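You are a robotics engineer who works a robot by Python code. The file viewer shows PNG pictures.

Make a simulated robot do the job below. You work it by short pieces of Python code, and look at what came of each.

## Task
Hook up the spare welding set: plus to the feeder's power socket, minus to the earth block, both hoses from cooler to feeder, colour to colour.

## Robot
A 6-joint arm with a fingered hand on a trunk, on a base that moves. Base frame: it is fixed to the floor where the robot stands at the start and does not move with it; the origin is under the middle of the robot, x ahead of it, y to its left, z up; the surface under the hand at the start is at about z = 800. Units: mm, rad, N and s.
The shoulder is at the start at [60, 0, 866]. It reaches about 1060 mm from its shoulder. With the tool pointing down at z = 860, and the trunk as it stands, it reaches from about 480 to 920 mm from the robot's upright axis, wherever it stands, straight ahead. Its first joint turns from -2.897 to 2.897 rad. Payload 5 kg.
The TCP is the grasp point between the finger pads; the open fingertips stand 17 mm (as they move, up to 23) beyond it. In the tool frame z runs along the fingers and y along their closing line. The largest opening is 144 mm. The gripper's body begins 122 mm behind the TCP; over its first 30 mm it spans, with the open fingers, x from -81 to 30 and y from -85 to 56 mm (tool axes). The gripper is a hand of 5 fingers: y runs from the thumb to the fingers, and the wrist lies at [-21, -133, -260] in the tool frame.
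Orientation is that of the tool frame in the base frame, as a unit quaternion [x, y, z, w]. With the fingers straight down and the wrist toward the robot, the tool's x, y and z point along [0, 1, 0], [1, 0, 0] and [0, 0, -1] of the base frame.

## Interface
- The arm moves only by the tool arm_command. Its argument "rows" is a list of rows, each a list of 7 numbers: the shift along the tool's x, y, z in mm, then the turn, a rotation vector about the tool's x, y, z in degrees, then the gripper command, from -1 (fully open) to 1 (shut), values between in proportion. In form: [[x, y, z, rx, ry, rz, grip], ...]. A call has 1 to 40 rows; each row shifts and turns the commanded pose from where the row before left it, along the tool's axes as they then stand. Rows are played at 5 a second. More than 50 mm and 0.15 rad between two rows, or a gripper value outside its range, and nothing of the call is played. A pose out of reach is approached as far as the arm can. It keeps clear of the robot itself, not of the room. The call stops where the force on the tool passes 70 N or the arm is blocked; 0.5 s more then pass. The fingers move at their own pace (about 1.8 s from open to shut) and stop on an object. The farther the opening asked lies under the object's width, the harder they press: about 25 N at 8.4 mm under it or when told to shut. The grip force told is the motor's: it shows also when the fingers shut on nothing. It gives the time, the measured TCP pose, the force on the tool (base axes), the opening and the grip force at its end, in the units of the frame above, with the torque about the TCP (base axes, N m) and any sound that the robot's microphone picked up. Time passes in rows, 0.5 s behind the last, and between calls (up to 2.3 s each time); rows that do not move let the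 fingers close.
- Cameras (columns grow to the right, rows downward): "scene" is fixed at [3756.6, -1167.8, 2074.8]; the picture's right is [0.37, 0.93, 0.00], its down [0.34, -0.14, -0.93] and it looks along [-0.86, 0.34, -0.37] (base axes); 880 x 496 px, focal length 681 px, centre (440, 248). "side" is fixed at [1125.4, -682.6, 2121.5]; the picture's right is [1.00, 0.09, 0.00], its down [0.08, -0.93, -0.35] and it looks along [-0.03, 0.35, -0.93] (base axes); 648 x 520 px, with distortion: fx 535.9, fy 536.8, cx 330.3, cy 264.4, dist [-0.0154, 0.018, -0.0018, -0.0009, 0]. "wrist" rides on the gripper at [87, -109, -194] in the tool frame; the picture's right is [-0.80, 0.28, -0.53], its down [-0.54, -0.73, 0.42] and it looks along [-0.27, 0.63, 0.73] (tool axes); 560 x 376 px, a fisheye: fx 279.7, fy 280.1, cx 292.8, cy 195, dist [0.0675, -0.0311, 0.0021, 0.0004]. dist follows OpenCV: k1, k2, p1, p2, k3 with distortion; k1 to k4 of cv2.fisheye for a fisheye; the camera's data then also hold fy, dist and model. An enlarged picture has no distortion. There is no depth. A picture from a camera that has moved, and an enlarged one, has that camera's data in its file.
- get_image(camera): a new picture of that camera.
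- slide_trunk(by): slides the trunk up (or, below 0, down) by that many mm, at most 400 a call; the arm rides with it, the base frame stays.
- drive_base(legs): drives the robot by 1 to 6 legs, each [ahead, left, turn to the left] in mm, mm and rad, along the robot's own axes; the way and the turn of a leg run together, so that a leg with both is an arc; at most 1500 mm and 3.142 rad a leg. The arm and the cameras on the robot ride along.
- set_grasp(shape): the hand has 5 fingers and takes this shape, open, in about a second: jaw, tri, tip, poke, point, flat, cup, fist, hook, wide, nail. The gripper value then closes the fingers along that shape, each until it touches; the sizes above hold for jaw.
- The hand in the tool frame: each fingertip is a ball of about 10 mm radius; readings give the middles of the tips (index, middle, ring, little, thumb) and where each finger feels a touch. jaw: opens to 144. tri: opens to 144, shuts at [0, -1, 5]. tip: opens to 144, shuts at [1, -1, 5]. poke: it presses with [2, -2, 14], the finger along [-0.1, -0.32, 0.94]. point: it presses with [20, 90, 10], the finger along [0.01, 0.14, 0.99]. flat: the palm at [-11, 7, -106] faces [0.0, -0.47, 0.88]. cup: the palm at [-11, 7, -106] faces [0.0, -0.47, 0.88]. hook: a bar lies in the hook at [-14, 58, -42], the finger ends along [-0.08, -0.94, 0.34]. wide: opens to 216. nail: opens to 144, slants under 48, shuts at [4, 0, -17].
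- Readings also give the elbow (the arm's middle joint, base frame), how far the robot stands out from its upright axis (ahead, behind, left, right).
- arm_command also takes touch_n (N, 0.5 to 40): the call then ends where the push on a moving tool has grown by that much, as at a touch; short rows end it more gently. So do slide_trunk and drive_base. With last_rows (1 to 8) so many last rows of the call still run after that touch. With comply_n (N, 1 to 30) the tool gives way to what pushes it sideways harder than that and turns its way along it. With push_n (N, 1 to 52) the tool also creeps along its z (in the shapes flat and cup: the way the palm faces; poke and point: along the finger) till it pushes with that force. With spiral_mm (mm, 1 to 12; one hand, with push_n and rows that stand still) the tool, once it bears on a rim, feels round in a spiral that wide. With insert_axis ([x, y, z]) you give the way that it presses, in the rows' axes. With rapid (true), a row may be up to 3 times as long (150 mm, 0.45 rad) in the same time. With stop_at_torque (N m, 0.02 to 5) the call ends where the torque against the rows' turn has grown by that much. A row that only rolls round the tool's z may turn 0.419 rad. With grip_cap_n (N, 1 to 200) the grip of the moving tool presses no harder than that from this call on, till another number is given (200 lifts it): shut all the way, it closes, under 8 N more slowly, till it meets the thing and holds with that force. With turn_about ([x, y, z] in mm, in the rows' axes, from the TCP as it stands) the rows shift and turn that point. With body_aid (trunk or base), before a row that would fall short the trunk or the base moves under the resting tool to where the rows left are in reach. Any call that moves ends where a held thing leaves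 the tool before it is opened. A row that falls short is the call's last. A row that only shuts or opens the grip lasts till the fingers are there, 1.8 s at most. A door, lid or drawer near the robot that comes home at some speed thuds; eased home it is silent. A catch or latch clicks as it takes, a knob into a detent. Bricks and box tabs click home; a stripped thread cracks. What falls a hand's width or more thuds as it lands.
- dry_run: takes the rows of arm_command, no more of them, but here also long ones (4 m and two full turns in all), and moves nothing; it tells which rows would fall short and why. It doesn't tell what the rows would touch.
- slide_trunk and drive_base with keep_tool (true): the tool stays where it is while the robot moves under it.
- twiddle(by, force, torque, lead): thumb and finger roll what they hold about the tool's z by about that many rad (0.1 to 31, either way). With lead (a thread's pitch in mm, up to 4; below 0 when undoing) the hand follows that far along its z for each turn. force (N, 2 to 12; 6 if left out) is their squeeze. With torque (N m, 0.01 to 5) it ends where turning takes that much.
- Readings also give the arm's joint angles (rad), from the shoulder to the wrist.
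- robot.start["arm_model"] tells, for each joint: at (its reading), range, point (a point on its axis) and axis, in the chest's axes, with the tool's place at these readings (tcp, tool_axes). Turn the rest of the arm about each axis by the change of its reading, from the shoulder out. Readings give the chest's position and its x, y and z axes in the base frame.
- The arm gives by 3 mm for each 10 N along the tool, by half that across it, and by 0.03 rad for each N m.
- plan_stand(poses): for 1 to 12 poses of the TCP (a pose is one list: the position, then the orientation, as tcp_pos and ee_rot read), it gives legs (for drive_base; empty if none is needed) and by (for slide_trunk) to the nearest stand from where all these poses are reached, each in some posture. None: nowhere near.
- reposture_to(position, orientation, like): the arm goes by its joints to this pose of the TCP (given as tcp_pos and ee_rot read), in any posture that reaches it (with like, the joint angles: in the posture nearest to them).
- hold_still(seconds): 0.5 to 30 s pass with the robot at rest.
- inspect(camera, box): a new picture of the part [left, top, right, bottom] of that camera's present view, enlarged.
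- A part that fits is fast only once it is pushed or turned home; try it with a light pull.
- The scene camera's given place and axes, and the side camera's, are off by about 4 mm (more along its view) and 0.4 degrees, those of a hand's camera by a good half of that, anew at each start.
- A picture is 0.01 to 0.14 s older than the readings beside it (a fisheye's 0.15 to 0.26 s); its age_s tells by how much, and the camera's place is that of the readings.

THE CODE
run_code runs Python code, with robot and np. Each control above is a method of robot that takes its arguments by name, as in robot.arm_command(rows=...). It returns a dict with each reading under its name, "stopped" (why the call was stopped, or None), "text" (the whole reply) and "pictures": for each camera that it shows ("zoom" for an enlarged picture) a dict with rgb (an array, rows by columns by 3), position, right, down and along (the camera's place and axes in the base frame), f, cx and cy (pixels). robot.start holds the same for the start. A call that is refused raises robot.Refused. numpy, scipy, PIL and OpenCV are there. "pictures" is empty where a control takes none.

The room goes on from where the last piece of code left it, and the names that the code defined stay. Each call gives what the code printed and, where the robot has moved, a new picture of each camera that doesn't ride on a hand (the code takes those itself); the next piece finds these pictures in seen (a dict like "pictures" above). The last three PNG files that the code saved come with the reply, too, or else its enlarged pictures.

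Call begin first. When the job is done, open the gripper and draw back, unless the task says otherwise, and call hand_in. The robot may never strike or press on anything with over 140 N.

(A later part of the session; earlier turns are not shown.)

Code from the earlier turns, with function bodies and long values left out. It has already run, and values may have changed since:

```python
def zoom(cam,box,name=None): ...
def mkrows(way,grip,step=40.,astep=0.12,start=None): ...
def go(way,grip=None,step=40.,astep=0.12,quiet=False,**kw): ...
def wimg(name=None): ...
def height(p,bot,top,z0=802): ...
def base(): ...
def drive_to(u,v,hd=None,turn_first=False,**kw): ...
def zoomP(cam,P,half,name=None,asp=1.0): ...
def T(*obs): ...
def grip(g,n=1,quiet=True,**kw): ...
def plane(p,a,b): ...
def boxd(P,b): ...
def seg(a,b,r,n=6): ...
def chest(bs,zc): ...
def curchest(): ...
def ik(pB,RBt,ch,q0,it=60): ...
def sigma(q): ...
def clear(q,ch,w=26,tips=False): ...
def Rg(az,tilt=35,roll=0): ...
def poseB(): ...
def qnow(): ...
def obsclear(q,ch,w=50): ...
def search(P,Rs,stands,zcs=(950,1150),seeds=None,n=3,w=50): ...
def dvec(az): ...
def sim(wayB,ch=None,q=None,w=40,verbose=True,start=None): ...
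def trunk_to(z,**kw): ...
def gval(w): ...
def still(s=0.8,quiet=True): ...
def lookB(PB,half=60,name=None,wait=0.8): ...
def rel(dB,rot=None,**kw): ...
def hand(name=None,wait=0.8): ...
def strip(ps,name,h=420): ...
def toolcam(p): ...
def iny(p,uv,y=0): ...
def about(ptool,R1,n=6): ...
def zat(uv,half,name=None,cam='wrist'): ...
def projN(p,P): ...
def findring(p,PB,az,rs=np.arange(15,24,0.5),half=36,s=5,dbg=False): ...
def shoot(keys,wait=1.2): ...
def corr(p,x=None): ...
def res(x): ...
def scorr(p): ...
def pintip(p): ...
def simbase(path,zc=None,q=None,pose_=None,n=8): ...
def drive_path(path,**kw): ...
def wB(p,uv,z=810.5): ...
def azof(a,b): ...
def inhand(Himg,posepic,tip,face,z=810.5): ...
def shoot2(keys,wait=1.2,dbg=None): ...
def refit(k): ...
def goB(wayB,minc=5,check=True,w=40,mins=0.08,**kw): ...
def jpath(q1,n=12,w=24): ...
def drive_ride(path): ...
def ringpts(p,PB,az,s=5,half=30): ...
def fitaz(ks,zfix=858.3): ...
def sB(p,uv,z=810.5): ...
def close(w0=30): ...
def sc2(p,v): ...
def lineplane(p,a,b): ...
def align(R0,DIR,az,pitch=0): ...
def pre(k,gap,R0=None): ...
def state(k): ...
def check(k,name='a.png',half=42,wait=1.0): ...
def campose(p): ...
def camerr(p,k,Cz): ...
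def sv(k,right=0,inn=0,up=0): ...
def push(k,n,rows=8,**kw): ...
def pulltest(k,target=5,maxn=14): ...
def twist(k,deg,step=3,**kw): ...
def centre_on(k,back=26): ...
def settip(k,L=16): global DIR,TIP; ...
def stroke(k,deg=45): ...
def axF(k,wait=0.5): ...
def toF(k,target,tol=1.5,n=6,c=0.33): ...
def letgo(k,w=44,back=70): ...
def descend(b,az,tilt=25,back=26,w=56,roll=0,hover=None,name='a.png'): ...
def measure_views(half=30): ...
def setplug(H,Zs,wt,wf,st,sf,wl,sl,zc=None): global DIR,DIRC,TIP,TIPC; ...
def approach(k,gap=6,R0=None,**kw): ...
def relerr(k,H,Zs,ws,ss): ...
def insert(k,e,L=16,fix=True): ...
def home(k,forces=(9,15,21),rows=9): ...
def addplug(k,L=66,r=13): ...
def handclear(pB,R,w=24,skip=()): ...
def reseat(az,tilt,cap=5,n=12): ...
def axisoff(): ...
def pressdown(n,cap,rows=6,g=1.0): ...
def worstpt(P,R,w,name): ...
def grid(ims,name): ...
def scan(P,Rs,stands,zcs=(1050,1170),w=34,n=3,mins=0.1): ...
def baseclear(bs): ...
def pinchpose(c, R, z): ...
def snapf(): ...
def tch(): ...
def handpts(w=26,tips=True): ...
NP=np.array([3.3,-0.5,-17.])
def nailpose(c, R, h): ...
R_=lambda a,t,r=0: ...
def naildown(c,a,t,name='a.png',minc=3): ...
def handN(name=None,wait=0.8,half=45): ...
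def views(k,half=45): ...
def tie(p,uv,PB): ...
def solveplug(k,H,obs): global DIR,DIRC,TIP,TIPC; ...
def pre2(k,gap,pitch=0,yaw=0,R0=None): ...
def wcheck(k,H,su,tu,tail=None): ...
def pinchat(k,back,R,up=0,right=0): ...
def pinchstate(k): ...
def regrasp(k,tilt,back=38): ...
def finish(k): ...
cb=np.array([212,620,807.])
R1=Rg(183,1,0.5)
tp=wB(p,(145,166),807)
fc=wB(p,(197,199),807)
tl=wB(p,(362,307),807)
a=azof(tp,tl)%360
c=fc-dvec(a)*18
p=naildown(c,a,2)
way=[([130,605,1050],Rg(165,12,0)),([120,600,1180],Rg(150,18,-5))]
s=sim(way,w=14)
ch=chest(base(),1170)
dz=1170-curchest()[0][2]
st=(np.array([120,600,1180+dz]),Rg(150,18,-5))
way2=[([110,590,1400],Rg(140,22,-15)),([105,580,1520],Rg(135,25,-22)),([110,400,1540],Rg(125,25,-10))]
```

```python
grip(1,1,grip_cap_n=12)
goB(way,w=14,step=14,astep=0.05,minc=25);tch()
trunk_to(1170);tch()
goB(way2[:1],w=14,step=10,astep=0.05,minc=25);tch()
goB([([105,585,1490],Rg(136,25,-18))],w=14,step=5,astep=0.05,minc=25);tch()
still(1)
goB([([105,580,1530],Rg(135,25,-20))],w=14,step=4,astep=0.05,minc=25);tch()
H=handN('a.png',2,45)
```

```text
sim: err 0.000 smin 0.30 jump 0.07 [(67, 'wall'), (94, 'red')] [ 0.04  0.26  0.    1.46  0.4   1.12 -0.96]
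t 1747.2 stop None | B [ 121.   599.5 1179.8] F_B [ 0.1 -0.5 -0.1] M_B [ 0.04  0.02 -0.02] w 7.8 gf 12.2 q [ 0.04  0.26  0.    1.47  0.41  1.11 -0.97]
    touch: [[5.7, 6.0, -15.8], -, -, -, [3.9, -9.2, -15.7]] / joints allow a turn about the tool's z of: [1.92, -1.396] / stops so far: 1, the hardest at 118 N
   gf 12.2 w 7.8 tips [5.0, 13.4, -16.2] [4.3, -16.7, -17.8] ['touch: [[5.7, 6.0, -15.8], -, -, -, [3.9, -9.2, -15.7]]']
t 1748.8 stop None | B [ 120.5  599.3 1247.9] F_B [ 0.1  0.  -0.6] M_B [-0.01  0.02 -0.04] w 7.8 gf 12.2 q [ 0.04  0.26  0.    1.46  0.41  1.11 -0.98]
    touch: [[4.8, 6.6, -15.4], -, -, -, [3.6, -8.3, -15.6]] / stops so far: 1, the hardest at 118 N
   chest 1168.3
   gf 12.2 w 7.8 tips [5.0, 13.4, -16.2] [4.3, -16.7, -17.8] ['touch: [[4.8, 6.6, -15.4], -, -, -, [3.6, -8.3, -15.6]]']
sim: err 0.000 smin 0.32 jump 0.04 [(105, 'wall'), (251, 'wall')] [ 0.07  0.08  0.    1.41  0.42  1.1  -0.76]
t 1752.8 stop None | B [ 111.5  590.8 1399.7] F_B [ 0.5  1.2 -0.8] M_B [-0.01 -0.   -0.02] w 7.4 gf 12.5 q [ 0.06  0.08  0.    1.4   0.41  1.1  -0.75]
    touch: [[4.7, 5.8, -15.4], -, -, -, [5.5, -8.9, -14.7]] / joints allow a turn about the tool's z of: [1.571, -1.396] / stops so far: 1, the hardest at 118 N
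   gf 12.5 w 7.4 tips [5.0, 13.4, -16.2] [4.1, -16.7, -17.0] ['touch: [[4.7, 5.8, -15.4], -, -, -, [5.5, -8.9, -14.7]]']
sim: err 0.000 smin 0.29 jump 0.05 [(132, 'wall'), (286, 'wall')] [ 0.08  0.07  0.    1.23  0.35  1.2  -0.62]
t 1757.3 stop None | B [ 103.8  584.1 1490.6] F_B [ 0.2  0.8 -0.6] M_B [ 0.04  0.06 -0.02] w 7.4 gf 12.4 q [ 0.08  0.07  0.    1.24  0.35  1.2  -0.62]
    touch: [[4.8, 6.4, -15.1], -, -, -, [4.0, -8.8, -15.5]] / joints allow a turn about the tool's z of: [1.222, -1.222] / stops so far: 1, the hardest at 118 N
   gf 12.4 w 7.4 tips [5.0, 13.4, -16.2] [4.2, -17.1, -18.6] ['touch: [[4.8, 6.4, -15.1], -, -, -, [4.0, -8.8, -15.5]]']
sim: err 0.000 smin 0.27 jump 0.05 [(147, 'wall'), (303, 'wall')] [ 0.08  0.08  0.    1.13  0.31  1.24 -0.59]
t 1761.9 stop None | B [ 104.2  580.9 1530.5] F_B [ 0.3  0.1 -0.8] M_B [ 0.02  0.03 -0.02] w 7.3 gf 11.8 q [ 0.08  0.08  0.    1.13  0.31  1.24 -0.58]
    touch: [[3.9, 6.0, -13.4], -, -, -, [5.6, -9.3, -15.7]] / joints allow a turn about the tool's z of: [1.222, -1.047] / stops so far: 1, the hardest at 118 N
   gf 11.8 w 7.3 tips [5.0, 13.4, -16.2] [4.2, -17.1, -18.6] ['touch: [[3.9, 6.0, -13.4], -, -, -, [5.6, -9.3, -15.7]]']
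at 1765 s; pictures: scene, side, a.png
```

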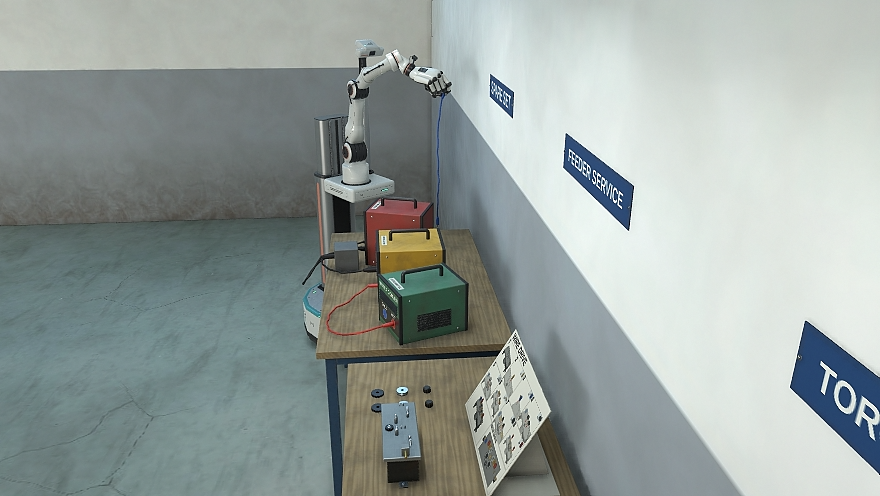

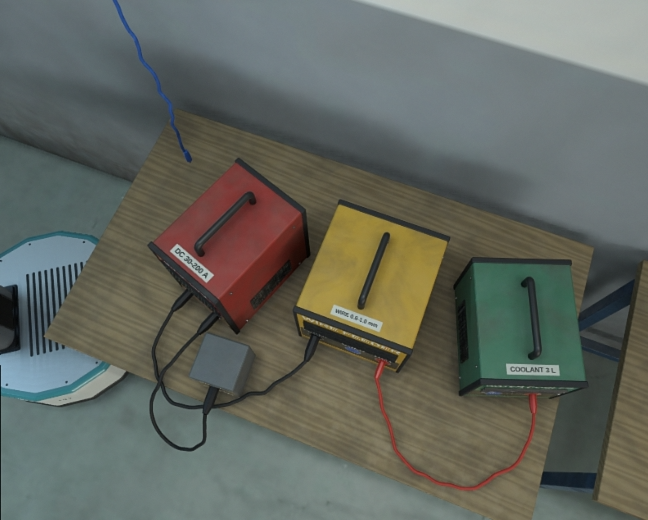

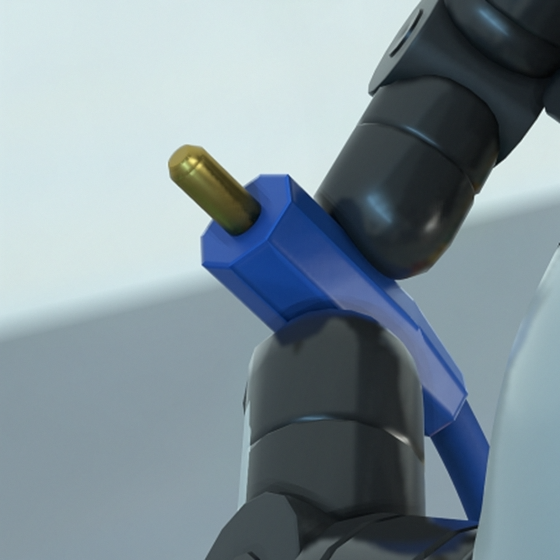

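```python
goB([([100,560,1615],Rg(132,28,-15))],w=14,step=6,astep=0.05,minc=25);tch()
pb,_=poseB();b0=base();off=pb[:2]-b0[:2];print(off)
path=[(105,140),(200,85)]
for t_ in path:
    b=np.array(t_)-off;print(b,round(baseclear((b[0],b[1],35))))
    r=drive_to(b[0],b[1],None,touch_n=25);tch()
    if r['stopped']: break
    still(1.0)
Sc=zoom('scene',[290,170,450,300],'b.png')
```

```text
sim: err 0.000 smin 0.09 jump 0.31 [(156, 'wall'), (310, 'wall')] [ 0.12  0.35  0.    0.48  0.05  1.73 -0.47]
t 1770.7 stop None | B [  99.4  559.1 1615.4] F_B [-0.2 -0.2 -1.5] M_B [0.   0.03 0.01] w 7.3 gf 12.0 q [ 0.12  0.33  0.    0.51  0.06  1.71 -0.47]
    touch: [[2.3, 6.2, -11.3], -, -, -, [2.0, -9.3, -9.7]] / joints allow a turn about the tool's z of: [0.175, -0.349] / stops so far: 1, the hardest at 118 N
   gf 12.0 w 7.3 tips [5.0, 13.4, -16.2] [3.7, -16.8, -19.2] ['touch: [[2.3, 6.2, -11.3], -, -, -, [2.0, -9.3, -9.7]]']
[476.439 469.856]
[-371.439 -329.856] 198
t 1779.5 stop None | B [ 108.2  140.2 1615.7] F_B [ 0.6 -0.4 -1.6] M_B [0.07 0.02 0.  ] w 7.7 gf 11.6 q [ 0.12  0.33  0.    0.51  0.06  1.72 -0.47]
    touch: [[2.2, 6.3, -9.9], -, -, -, [2.9, -9.1, -11.5]] / stops so far: 1, the hardest at 118 N
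   base [-366.8 -330.8   35.2]
   gf 11.6 w 7.7 tips [5.0, 13.4, -16.2] [3.7, -16.8, -19.2] ['touch: [[2.2, 6.3, -9.9], -, -, -, [2.9, -9.1, -11.5]]']
[-276.439 -384.856] 176
t 1783.6 stop None | B [ 197.9   87.9 1615.1] F_B [ 0.8  1.5 -0.1] M_B [0.05 0.04 0.03] w 7.7 gf 12.0 q [ 0.12  0.33  0.    0.51  0.06  1.72 -0.47]
    touch: [[1.8, 5.9, -10.3], -, -, -, [2.4, -9.3, -10.9]] / stops so far: 1, the hardest at 118 N
   base [-274.1 -386.1   35. ]
   gf 12.0 w 7.7 tips [5.0, 13.4, -16.2] [3.7, -16.8, -19.2] ['touch: [[1.8, 5.9, -10.3], -, -, -, [2.4, -9.3, -10.9]]']
at 1785 s; pictures: scene, side, b.png
```

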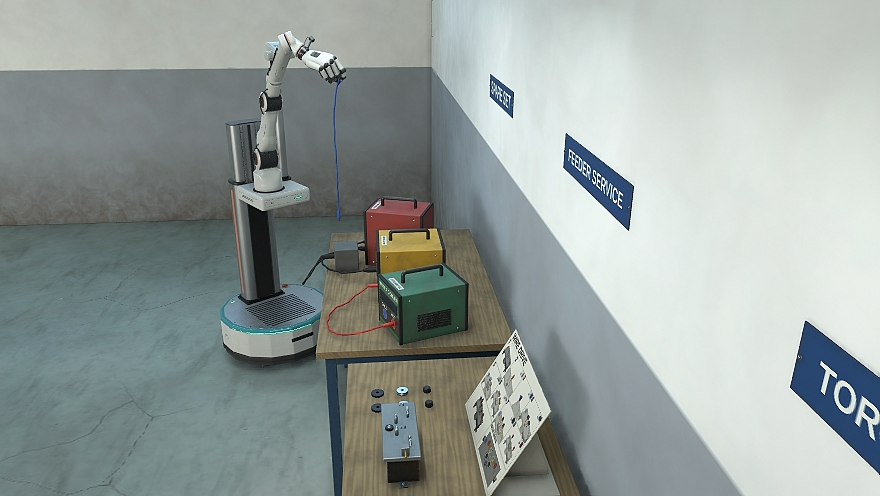

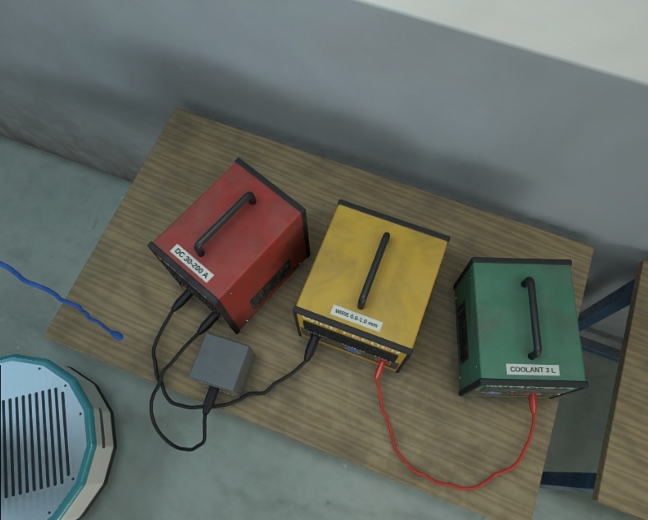

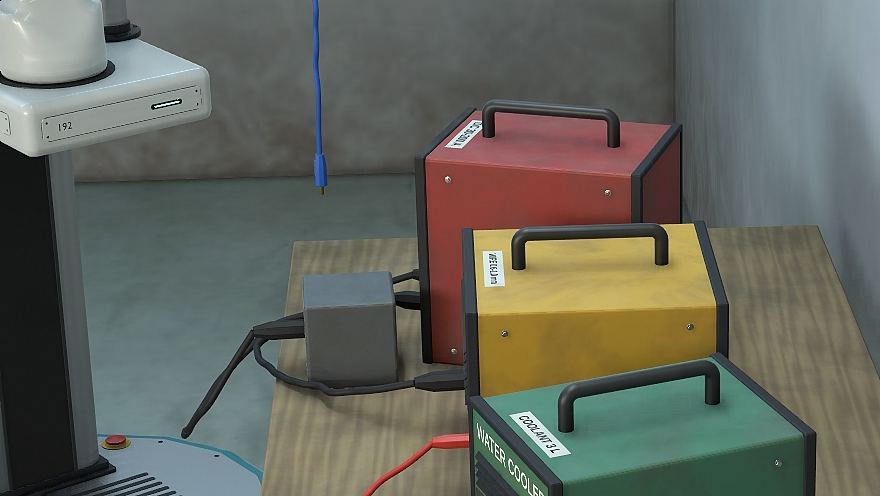

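```python
H=handN('c.png',0.5,45)
b=np.array((645,140))-off
r=drive_to(b[0],b[1],None,touch_n=25);tch()
still(4)
Zs=zoom('side',[230,330,380,450],'a.png');Sc=zoom('scene',[310,210,400,300],'b.png');print(poseB()[0])
```

```text
t 1794.8 stop None | B [ 644.2  147.  1614.8] F_B [ 0.2 -0.5 -1.4] M_B [0.03 0.04 0.01] w 7.3 gf 11.6 q [ 0.12  0.33  0.    0.51  0.06  1.72 -0.47]
    touch: [[2.0, 5.4, -10.4], -, -, -, [3.7, -9.6, -9.7]] / stops so far: 1, the hardest at 118 N
   base [ 166.6 -328.2   35.3]
   gf 11.6 w 7.3 tips [5.0, 13.4, -16.2] [3.6, -17.8, -17.5] ['touch: [[2.0, 5.4, -10.4], -, -, -, [3.7, -9.6, -9.7]]']
[ 643.725  146.936 1615.   ]
at 1799 s; pictures: scene, side, c.png, a.png, b.png
```

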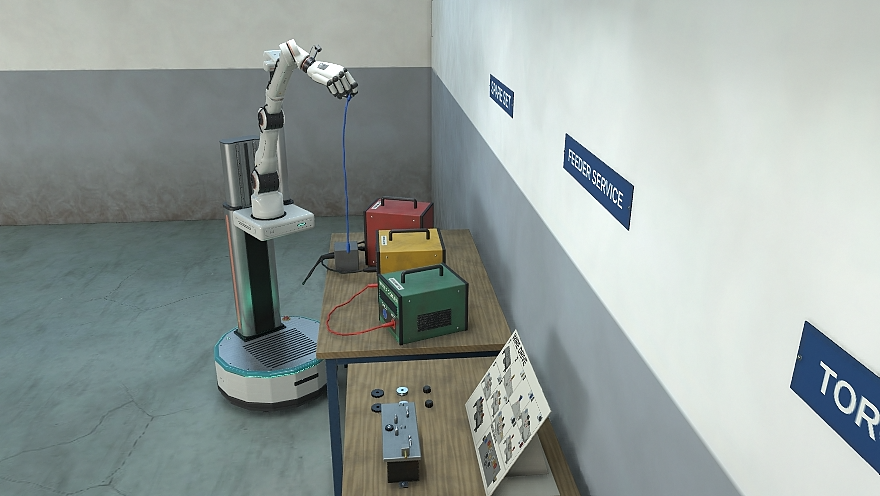

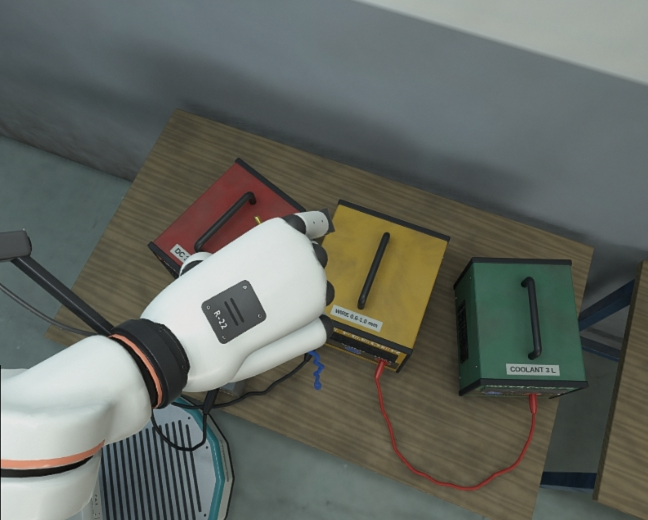

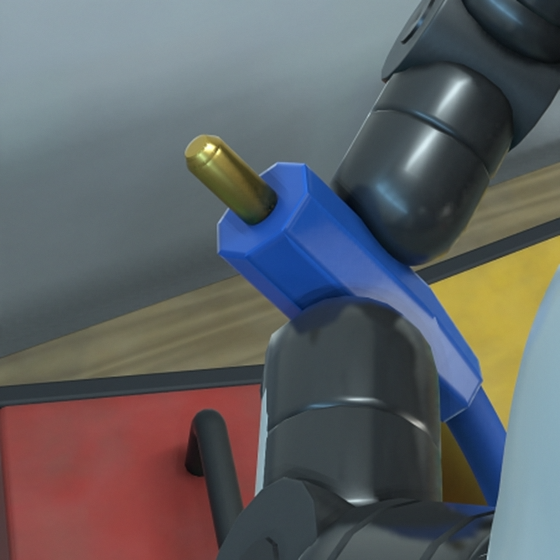

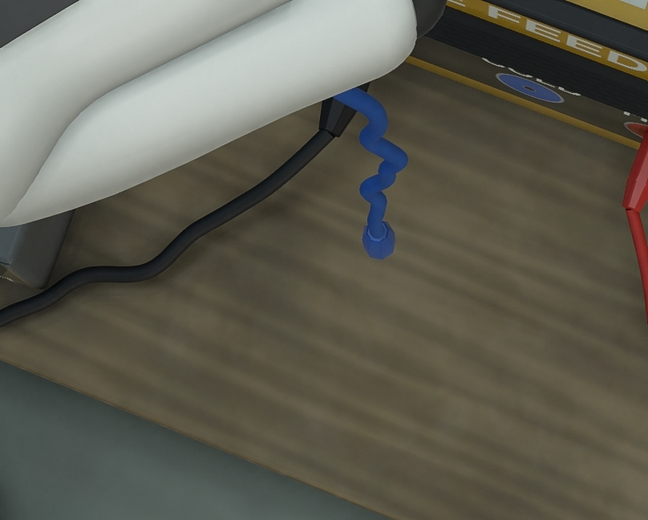

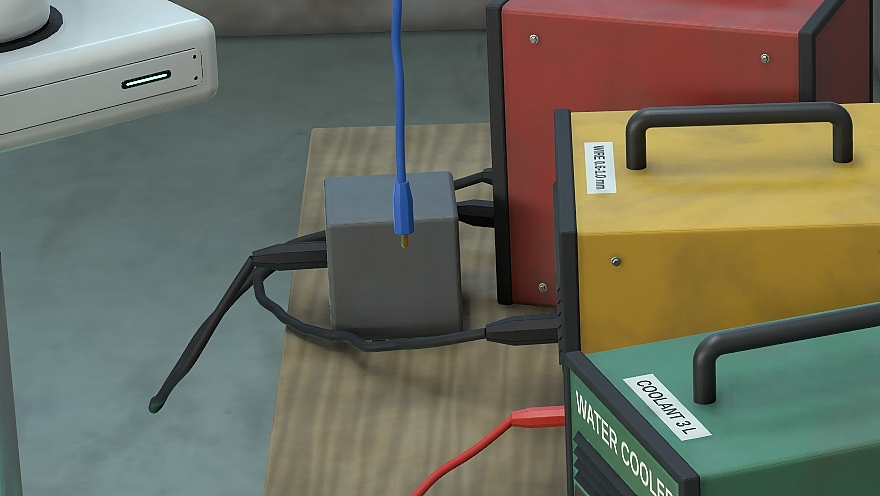

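```python
X,e=T((sc2(Zs,110),379,243),(Sc,404,233));pb,Rb=poseB();print(X,e,pb)
off=X-pb;zt=pb[2]-(X[2]-13-798.5);print(off,zt)
hp=lambda u,v,z:np.array([u-off[0],v-off[1],z])
Rl=Rg(132,28,-8)
goB([(hp(668,135,zt+12),Rl)],w=14,step=6,astep=0.04,quiet=True);still(1.5)
goB([(hp(674,128,zt-4),Rl),(hp(722,78,zt-45),Rg(132,28,0))],w=14,step=5,astep=0.04,quiet=True);tch()
pth=[(350,-520,55),(700,-600,82)]
q_,em,bc=simbase(pth)
still(0.5)
Zs=zoom('side',[230,330,480,520],'a.png');Sc=zoom('scene',[290,220,420,340],'b.png')
```

```text
[687.  107.8 972.8] [1.6, 1.6] [ 643.725  146.936 1615.   ]
[  43.275  -39.136 -642.2  ] 1453.7
   gf 12.2 w 7.2 tips [5.0, 13.4, -16.2] [3.6, -17.8, -17.5] ['touch: [[1.3, 6.2, -10.0], -, -, -, [2.0, -8.2, -9.5]]']
simbase err 0.000 s 0.29 jump 0.11 baseclear 75 [-0.21  0.08  0.    1.31 -0.62  1.19  0.82]
at 1812 s; pictures: scene, side, a.png, b.png
```

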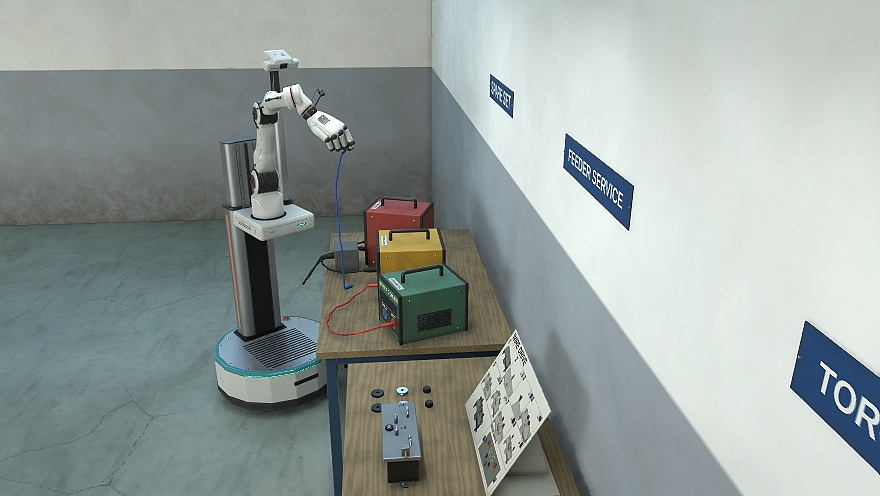

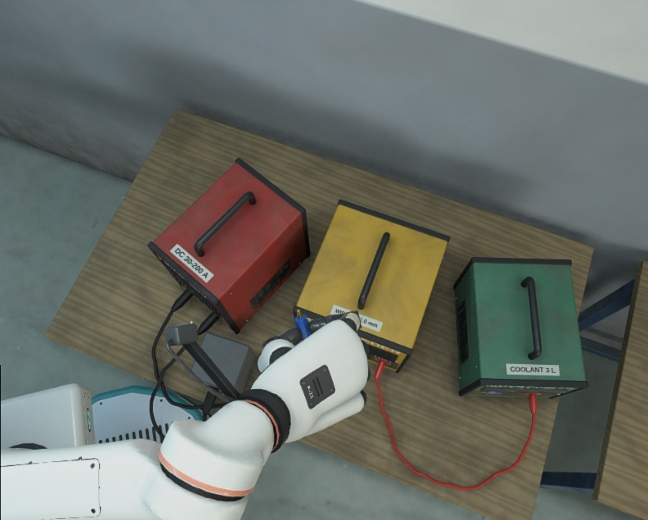

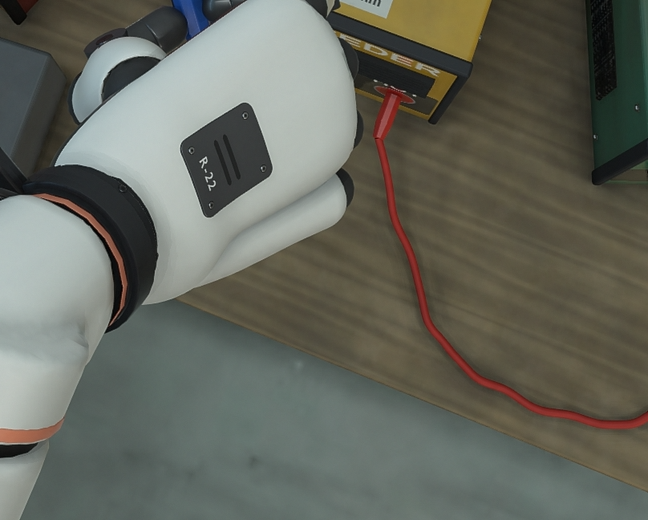

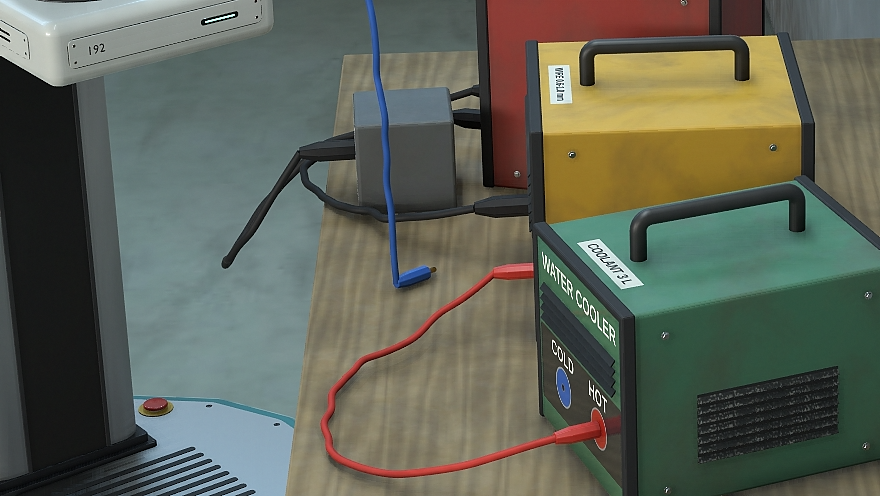

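```python
drive_path(pth,keep_tool=True);tch()
print(poseB()[0],base())
goB([(hp(830,25,zt-165),Rg(128,28,0)),(hp(960,20,zt-295),Rg(120,28,0))],w=14,step=8,astep=0.04);tch()
still(0.8)
Zs=zoom('side',[260,330,600,520],'a.png');Sc=zoom('scene',[290,240,420,360],'b.png')
```

```text
t 1820.5 stop None | B [ 676.6  116.9 1409.8] F_B [-0.1 -0.7 -0.2] M_B [0.04 0.   0.02] w 7.2 gf 11.9 q [ 0.03  0.14  0.    1.24 -0.04  1.21 -0.02]
    touch: [[1.2, 6.3, -9.8], -, -, -, [2.0, -8.6, -10.4]] / stops so far: 1, the hardest at 118 N
   base [ 351.  -513.5   54.7]
t 1832.3 stop None | B [ 679.7  117.4 1409.2] F_B [ 0.2 -0.4 -0.1] M_B [ 0.01 -0.03  0.01] w 7.1 gf 11.9 q [-0.21  0.08  0.    1.31 -0.63  1.2   0.82]
    touch: [[-0.1, 6.5, -9.3], -, -, -, [1.8, -9.1, -9.9]] / stops so far: 1, the hardest at 118 N
   base [ 707.  -599.1   82.6]
   gf 11.9 w 7.1 tips [5.0, 13.4, -16.2] [2.6, -16.3, -17.1] ['touch: [[-0.1, 6.5, -9.3], -, -, -, [1.8, -9.1, -9.9]]']
[ 679.651  117.387 1409.2  ] [ 706.995 -599.082   82.561]
sim: err 0.000 smin 0.15 jump 0.11 [(211, 'yel'), (358, 'yel')] [ 0.24  0.04  0.    1.98 -0.34  0.4   0.94]
t 1842.7 stop None | B [ 915.9   59.2 1160.5] F_B [ 0.3 -1.2 -0.1] M_B [0.05 0.01 0.  ] w 8.0 gf 11.8 q [ 0.24  0.04  0.    1.98 -0.31  0.41  0.9 ]
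    touch: [[1.4, 5.5, -10.2], -, -, -, [0.7, -8.2, -10.4]] / joints allow a turn about the tool's z of: [3.491, 0.0] / stops so far: 1, the hardest at 118 N
   gf 11.8 w 8.0 tips [3.6, 12.8, -15.7] [3.4, -15.9, -18.5] ['touch: [[1.4, 5.5, -10.2], -, -, -, [0.7, -8.2, -10.4]]']
at 1843 s; pictures: scene, side, a.png, b.png
```

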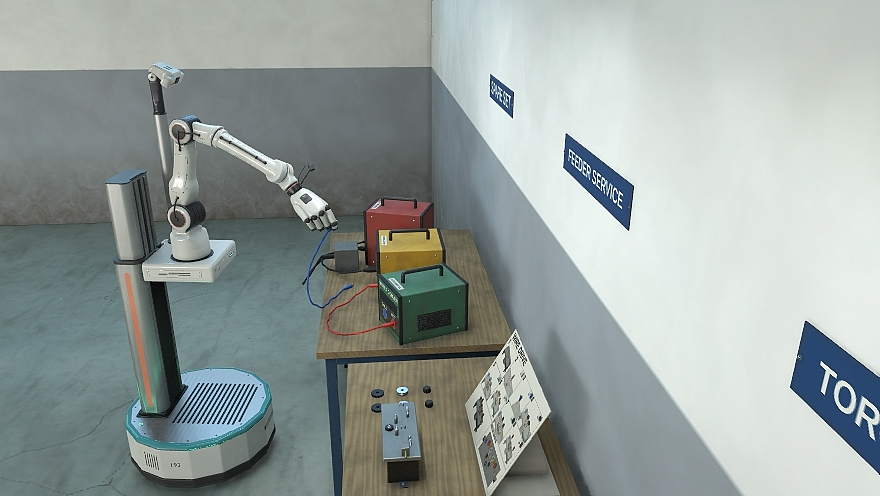

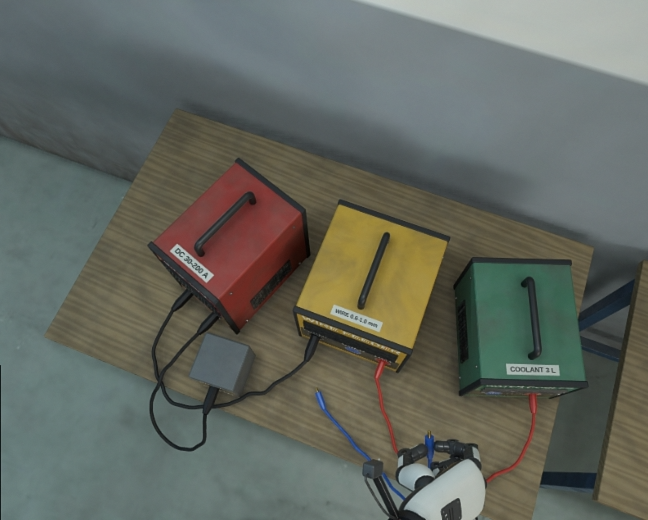

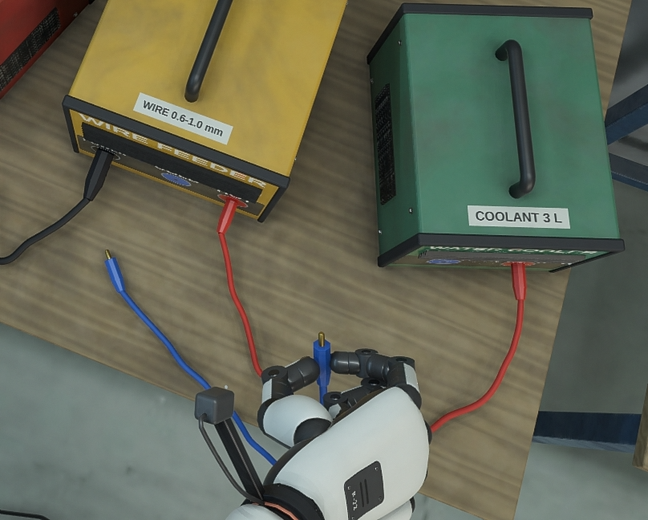

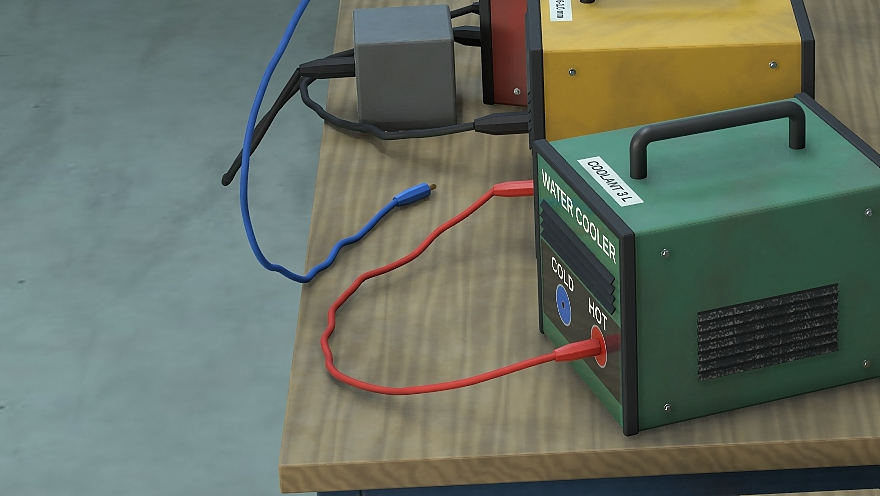

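```python
goB([([990,120,1090],Rg(110,20,0))],w=14,step=8,astep=0.04);tch()
trunk_to(900,keep_tool=True)
goB([([1055,175,980],Rg(100,15,0)),([1068,190,880],Rg(92,10,0))],w=14,step=8,astep=0.04);tch()
H=handN('c.png',0.8,50)
Zs=zoom('side',[260,330,600,520],'a.png');Sc=zoom('scene',[290,240,420,360],'b.png')
```

```text
sim: err 0.000 smin 0.17 jump 0.15 [(137, 'grn'), (265, 'yel')] [ 0.22  0.37  0.    1.68 -0.78  0.58  1.31]
t 1846.9 stop None | B [ 991.4  119.6 1088.5] F_B [ 0.2  1.2 -1.1] M_B [0.01 0.01 0.02] w 8.0 gf 12.4 q [ 0.22  0.37  0.    1.7  -0.8   0.56  1.33]
    touch: [[2.7, 5.4, -11.2], -, -, -, [3.2, -8.1, -10.5]] / joints allow a turn about the tool's z of: [1.571, -0.349] / stops so far: 1, the hardest at 118 N
   gf 12.4 w 8.0 tips [5.3, 13.1, -15.6] [3.4, -15.9, -18.5] ['touch: [[2.7, 5.4, -11.2], -, -, -, [3.2, -8.1, -10.5]]']
t 1851.5 stop None | B [ 991.2  119.8 1088.9] F_B [ 1.   0.3 -0.4] M_B [ 0.01 -0.01  0.01] w 7.5 gf 12.1 q [ 0.22  0.3   0.    1.13 -0.68  1.24  0.71]
    touch: [[3.1, 6.6, -11.3], -, -, -, [2.1, -8.4, -11.5]] / stops so far: 1, the hardest at 118 N
   chest 903.7
sim: err 0.000 smin 0.18 jump 0.07 [(37, 'grn'), (68, 'grn')] [ 0.19  0.81  0.    0.82 -0.98  1.38  1.01]
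t 1858.1 stop None | B [1069.   188.2  879.5] F_B [ 0.5 -0.1 -0.3] M_B [ 0.01 -0.01 -0.03] w 7.2 gf 12.0 q [ 0.19  0.81  0.    0.82 -0.99  1.39  1.01]
    touch: [[4.0, 5.9, -10.6], -, -, -, [2.0, -7.6, -9.7]] / joints allow a turn about the tool's z of: [0.175, -2.094] / stops so far: 1, the hardest at 118 N
   gf 12.0 w 7.2 tips [5.3, 13.1, -15.6] [4.6, -16.2, -18.9] ['touch: [[4.0, 5.9, -10.6], -, -, -, [2.0, -7.6, -9.7]]']
at 1859 s; pictures: scene, side, c.png, a.png, b.png
```

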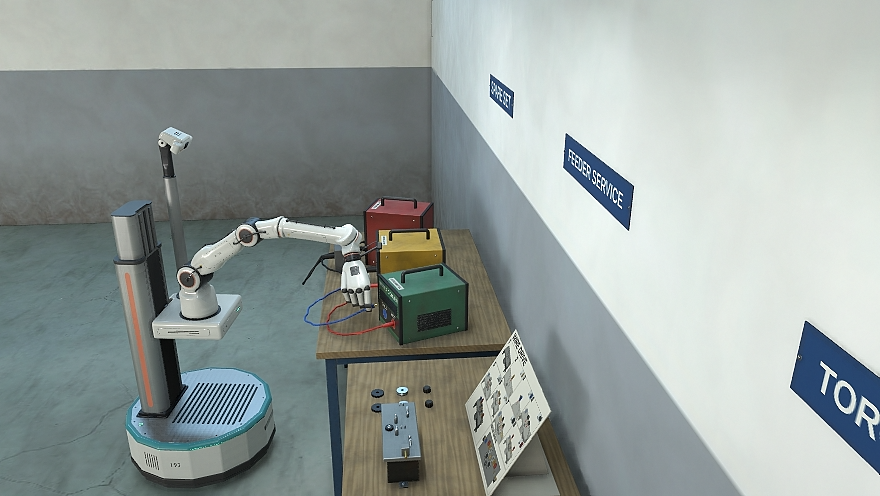

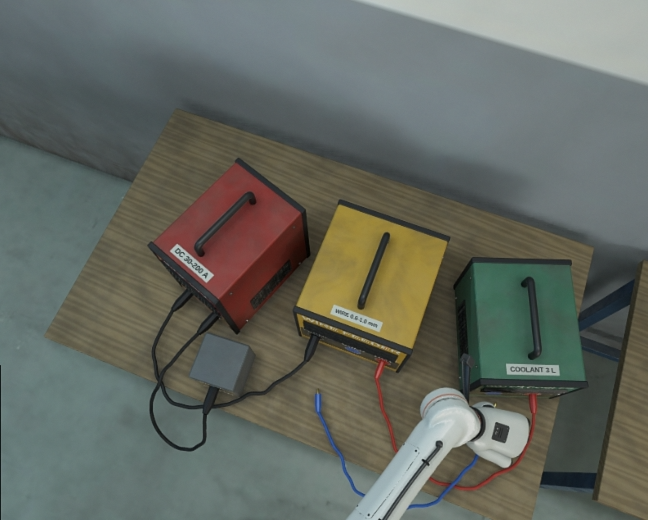

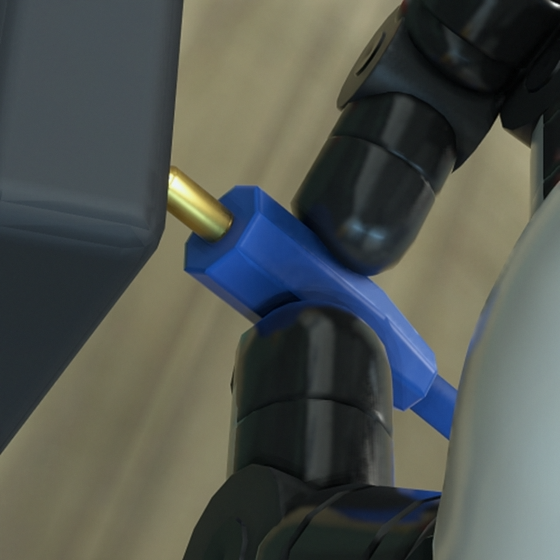

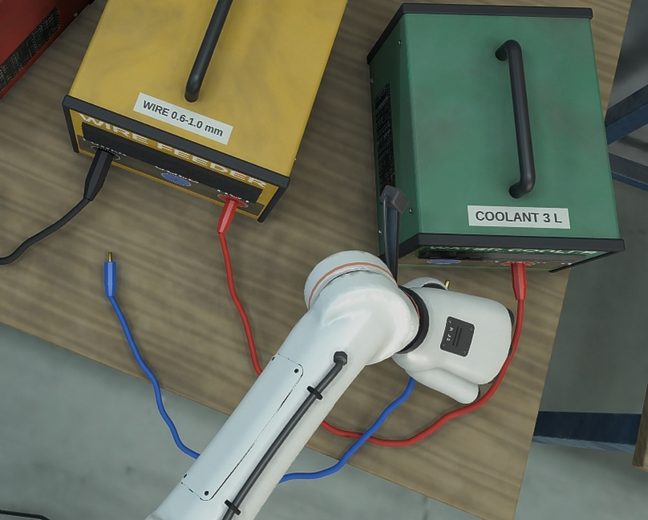

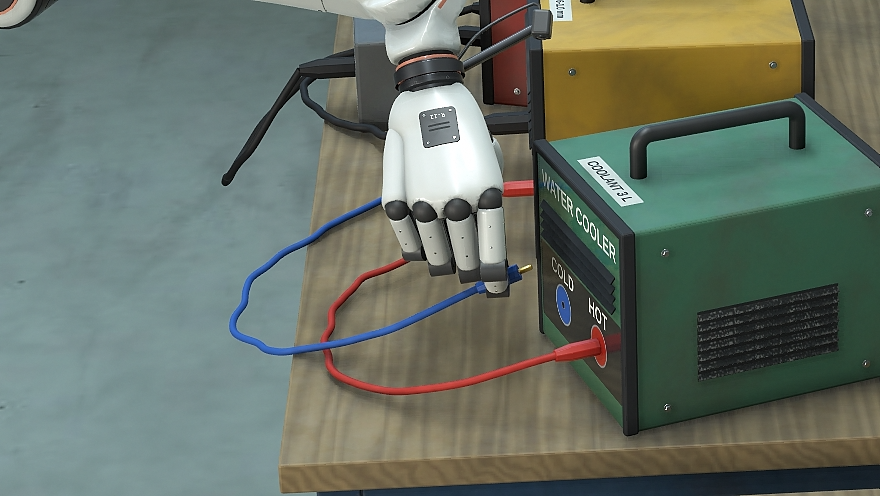

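```python
R1=Rg(92,14,0.5);c=np.array([1050,188,807.])
print(handclear(nailpose(c,R1,12),R1,20))
goB([(nailpose(c,R1,60),R1),(nailpose(c,R1,30),R1)],w=14,step=5,astep=0.04,touch_n=4);tch()
grip(1,1,grip_cap_n=5)
goB([(nailpose(c,R1,8),R1)],step=1.5,touch_n=3,check=False);tch()
pb,Rb=poseB();print('ball height',(pb+Rb@NP)[2]-798.5)
H=handN('a.png',0.6,45)
Zs=zoom('side',[260,330,600,520],'b.png')
```

```text
[(11, 'bench'), (30, 'grn'), (50, 'p_chot')]
sim: err 0.000 smin 0.22 jump 0.13 [(29, 'bench'), (67, 'grn')] [ 0.18  0.74  0.    1.11 -0.95  1.1   1.31]
t 1862.4 stop None | B [1048.6  189.7  810.7] F_B [ 0.2  1.  -0.2] M_B [-0.04 -0.    0.03] w 7.1 gf 12.9 q [ 0.18  0.74  0.    1.1  -0.95  1.1   1.3 ]
    touch: [[1.8, 5.6, -11.3], -, -, -, [3.1, -7.9, -12.4]] / joints allow a turn about the tool's z of: [0.524, -0.698] / stops so far: 1, the hardest at 118 N
   gf 12.9 w 7.1 tips [5.3, 13.1, -15.6] [5.2, -16.5, -16.9] ['touch: [[1.8, 5.6, -11.3], -, -, -, [3.1, -7.9, -12.4]]']
t 1866.5 stop stopped in row 12: the force on the tool changed by as much as was asked; the commanded pose now lies on the row's line, as far along as the tool got | B [1049.2  189.7  796.9] F_B [-0.2 -0.2  2.3] M_B [ 0.02 -0.05  0.01] w 8.5 gf 5.5 q [ 0.18  0.76  0.    1.12 -0.96  1.08  1.34]
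    touch: [[1.5, 4.4, -11.6], -, -, -, [2.4, -8.1, -12.5]] / joints allow a turn about the tool's z of: [0.524, -0.698] / stops so far: 1, the hardest at 118 N / stopped in row 12: the force on the tool changed by as much as was asked; the commanded pose now lies on the row's line, as far along as the tool got
   gf 5.5 w 8.5 tips [4.1, 13.2, -16.5] [4.2, -16.1, -17.3] ['touch: [[1.5, 4.4, -11.6], -, -, -, [2.4, -8.1, -12.5]]']
ball height 15.69516743557233
at 1867 s; pictures: scene, side, a.png, b.png
```

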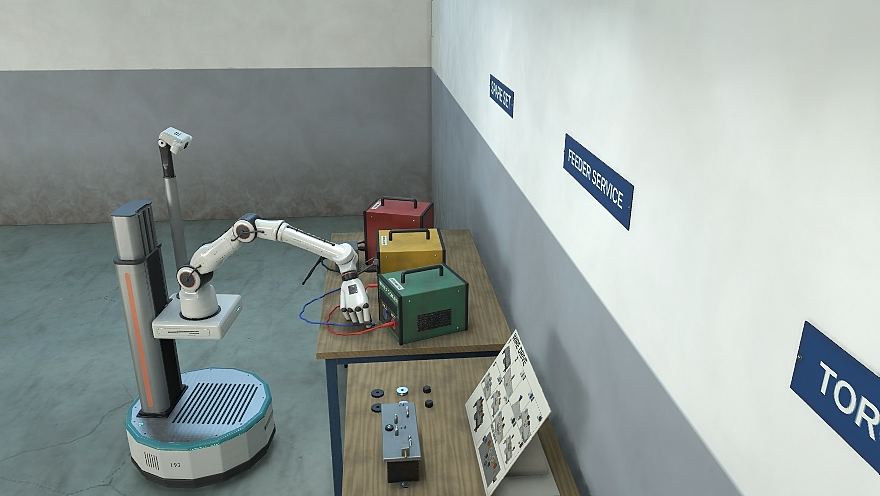

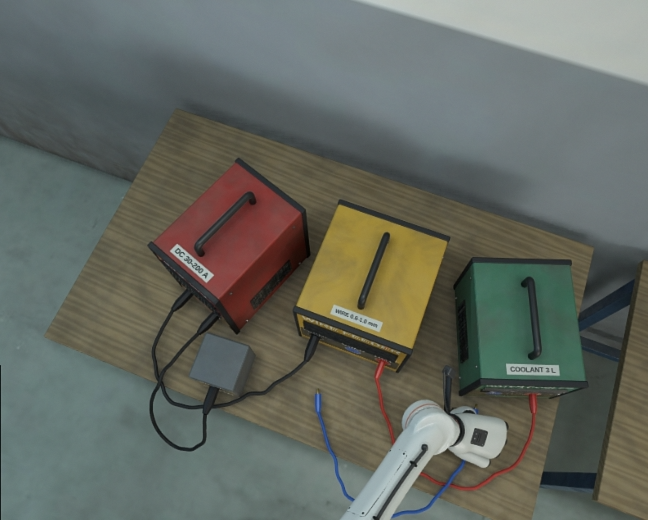

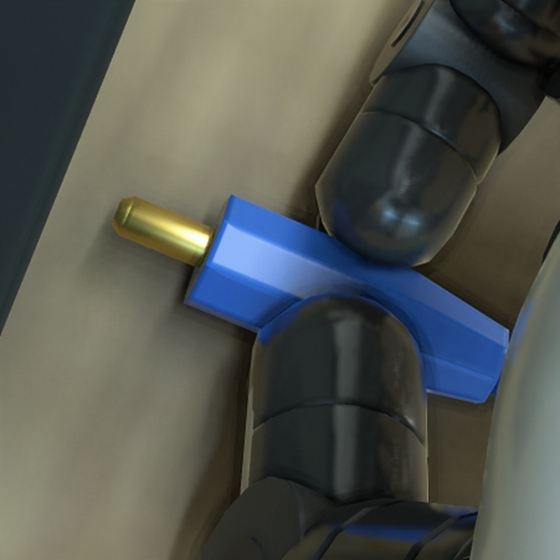

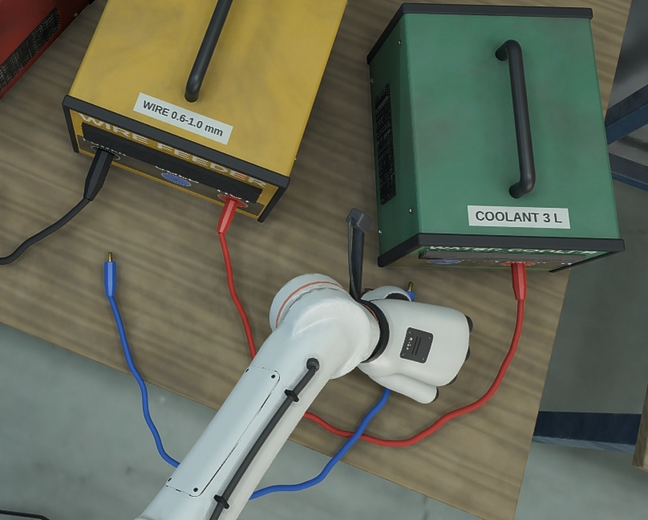

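```python
r=pressdown(6,1.5,6);pb,Rb=poseB();print('ball height',(pb+Rb@NP)[2]-798.5)
c=pb+Rb@NP;h=c[2]-798.5
R2=Rg(92,24,0.5);ax=[float(x) for x in Rb.T@np.array([0,0,-1.])]
way=[(c-Rg(92,t,0.5)@NP,Rg(92,t,0.5)) for t in (16,18,20,22,24)]
goB(way,check=False,astep=0.02,step=1,push_n=3,insert_axis=ax);tch()
r=pressdown(6,1.5,5);pb,Rb=poseB();print('ball height',(pb+Rb@NP)[2]-798.5,np.degrees(np.arcsin(Rb[2,0])))
H=handN('a.png',0.6,45)
```

```text
t 1868.6 stop None | B [1049.4  189.9  796.4] F_B [ 0.4 -0.2  5.4] M_B [-0.01  0.03 -0.02] w 8.5 gf 2.1 q [ 0.18  0.76  0.    1.12 -0.96  1.08  1.34]
    mean force: [0.22, 0.3, 4.77] / touch: [[3.1, 4.6, -13.8], -, -, -, [2.9, -7.7, -13.5]] / joints allow a turn about the tool's z of: [0.524, -0.698] / stops so far: 1, the hardest at 118 N
    tips [4.4, 12.4, -16.0] [4.2, -17.2, -18.2]
ball height 15.193252890719123
t 1871.1 stop None | B [1049.9  192.4  797.8] F_B [-0.4 -0.4  2.5] M_B [ 0.01 -0.01 -0.04] w 7.8 gf 1.7 q [ 0.2   0.66  0.    1.33 -0.97  0.8   1.62]
    touch: [[2.9, 4.5, -13.7], -, -, -, [2.6, -6.9, -13.0]] / joints allow a turn about the tool's z of: [0.873, -2.618] / stops so far: 1, the hardest at 118 N
   gf 1.7 w 7.8 tips [4.8, 13.3, -14.9] [4.2, -17.2, -18.2] ['touch: [[2.9, 4.5, -13.7], -, -, -, [2.6, -6.9, -13.0]]']
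t 1872.2 stop None | B [1049.3  193.   796.3] F_B [ 0.2 -0.   5.5] M_B [-0.03  0.02 -0.01] w 8.3 gf 1.6 q [ 0.2   0.66  0.    1.33 -0.97  0.79  1.62]
    mean force: [0.06, -0.43, 4.83] / touch: [[3.4, 5.6, -13.5], -, -, -, [3.6, -8.5, -14.3]] / joints allow a turn about the tool's z of: [0.873, -2.618] / stops so far: 1, the hardest at 118 N
    tips [3.9, 13.3, -15.9] [4.2, -17.2, -18.2]
ball height 14.676133018157202 23.978952172068567
at 1873 s; pictures: scene, side, a.png
```

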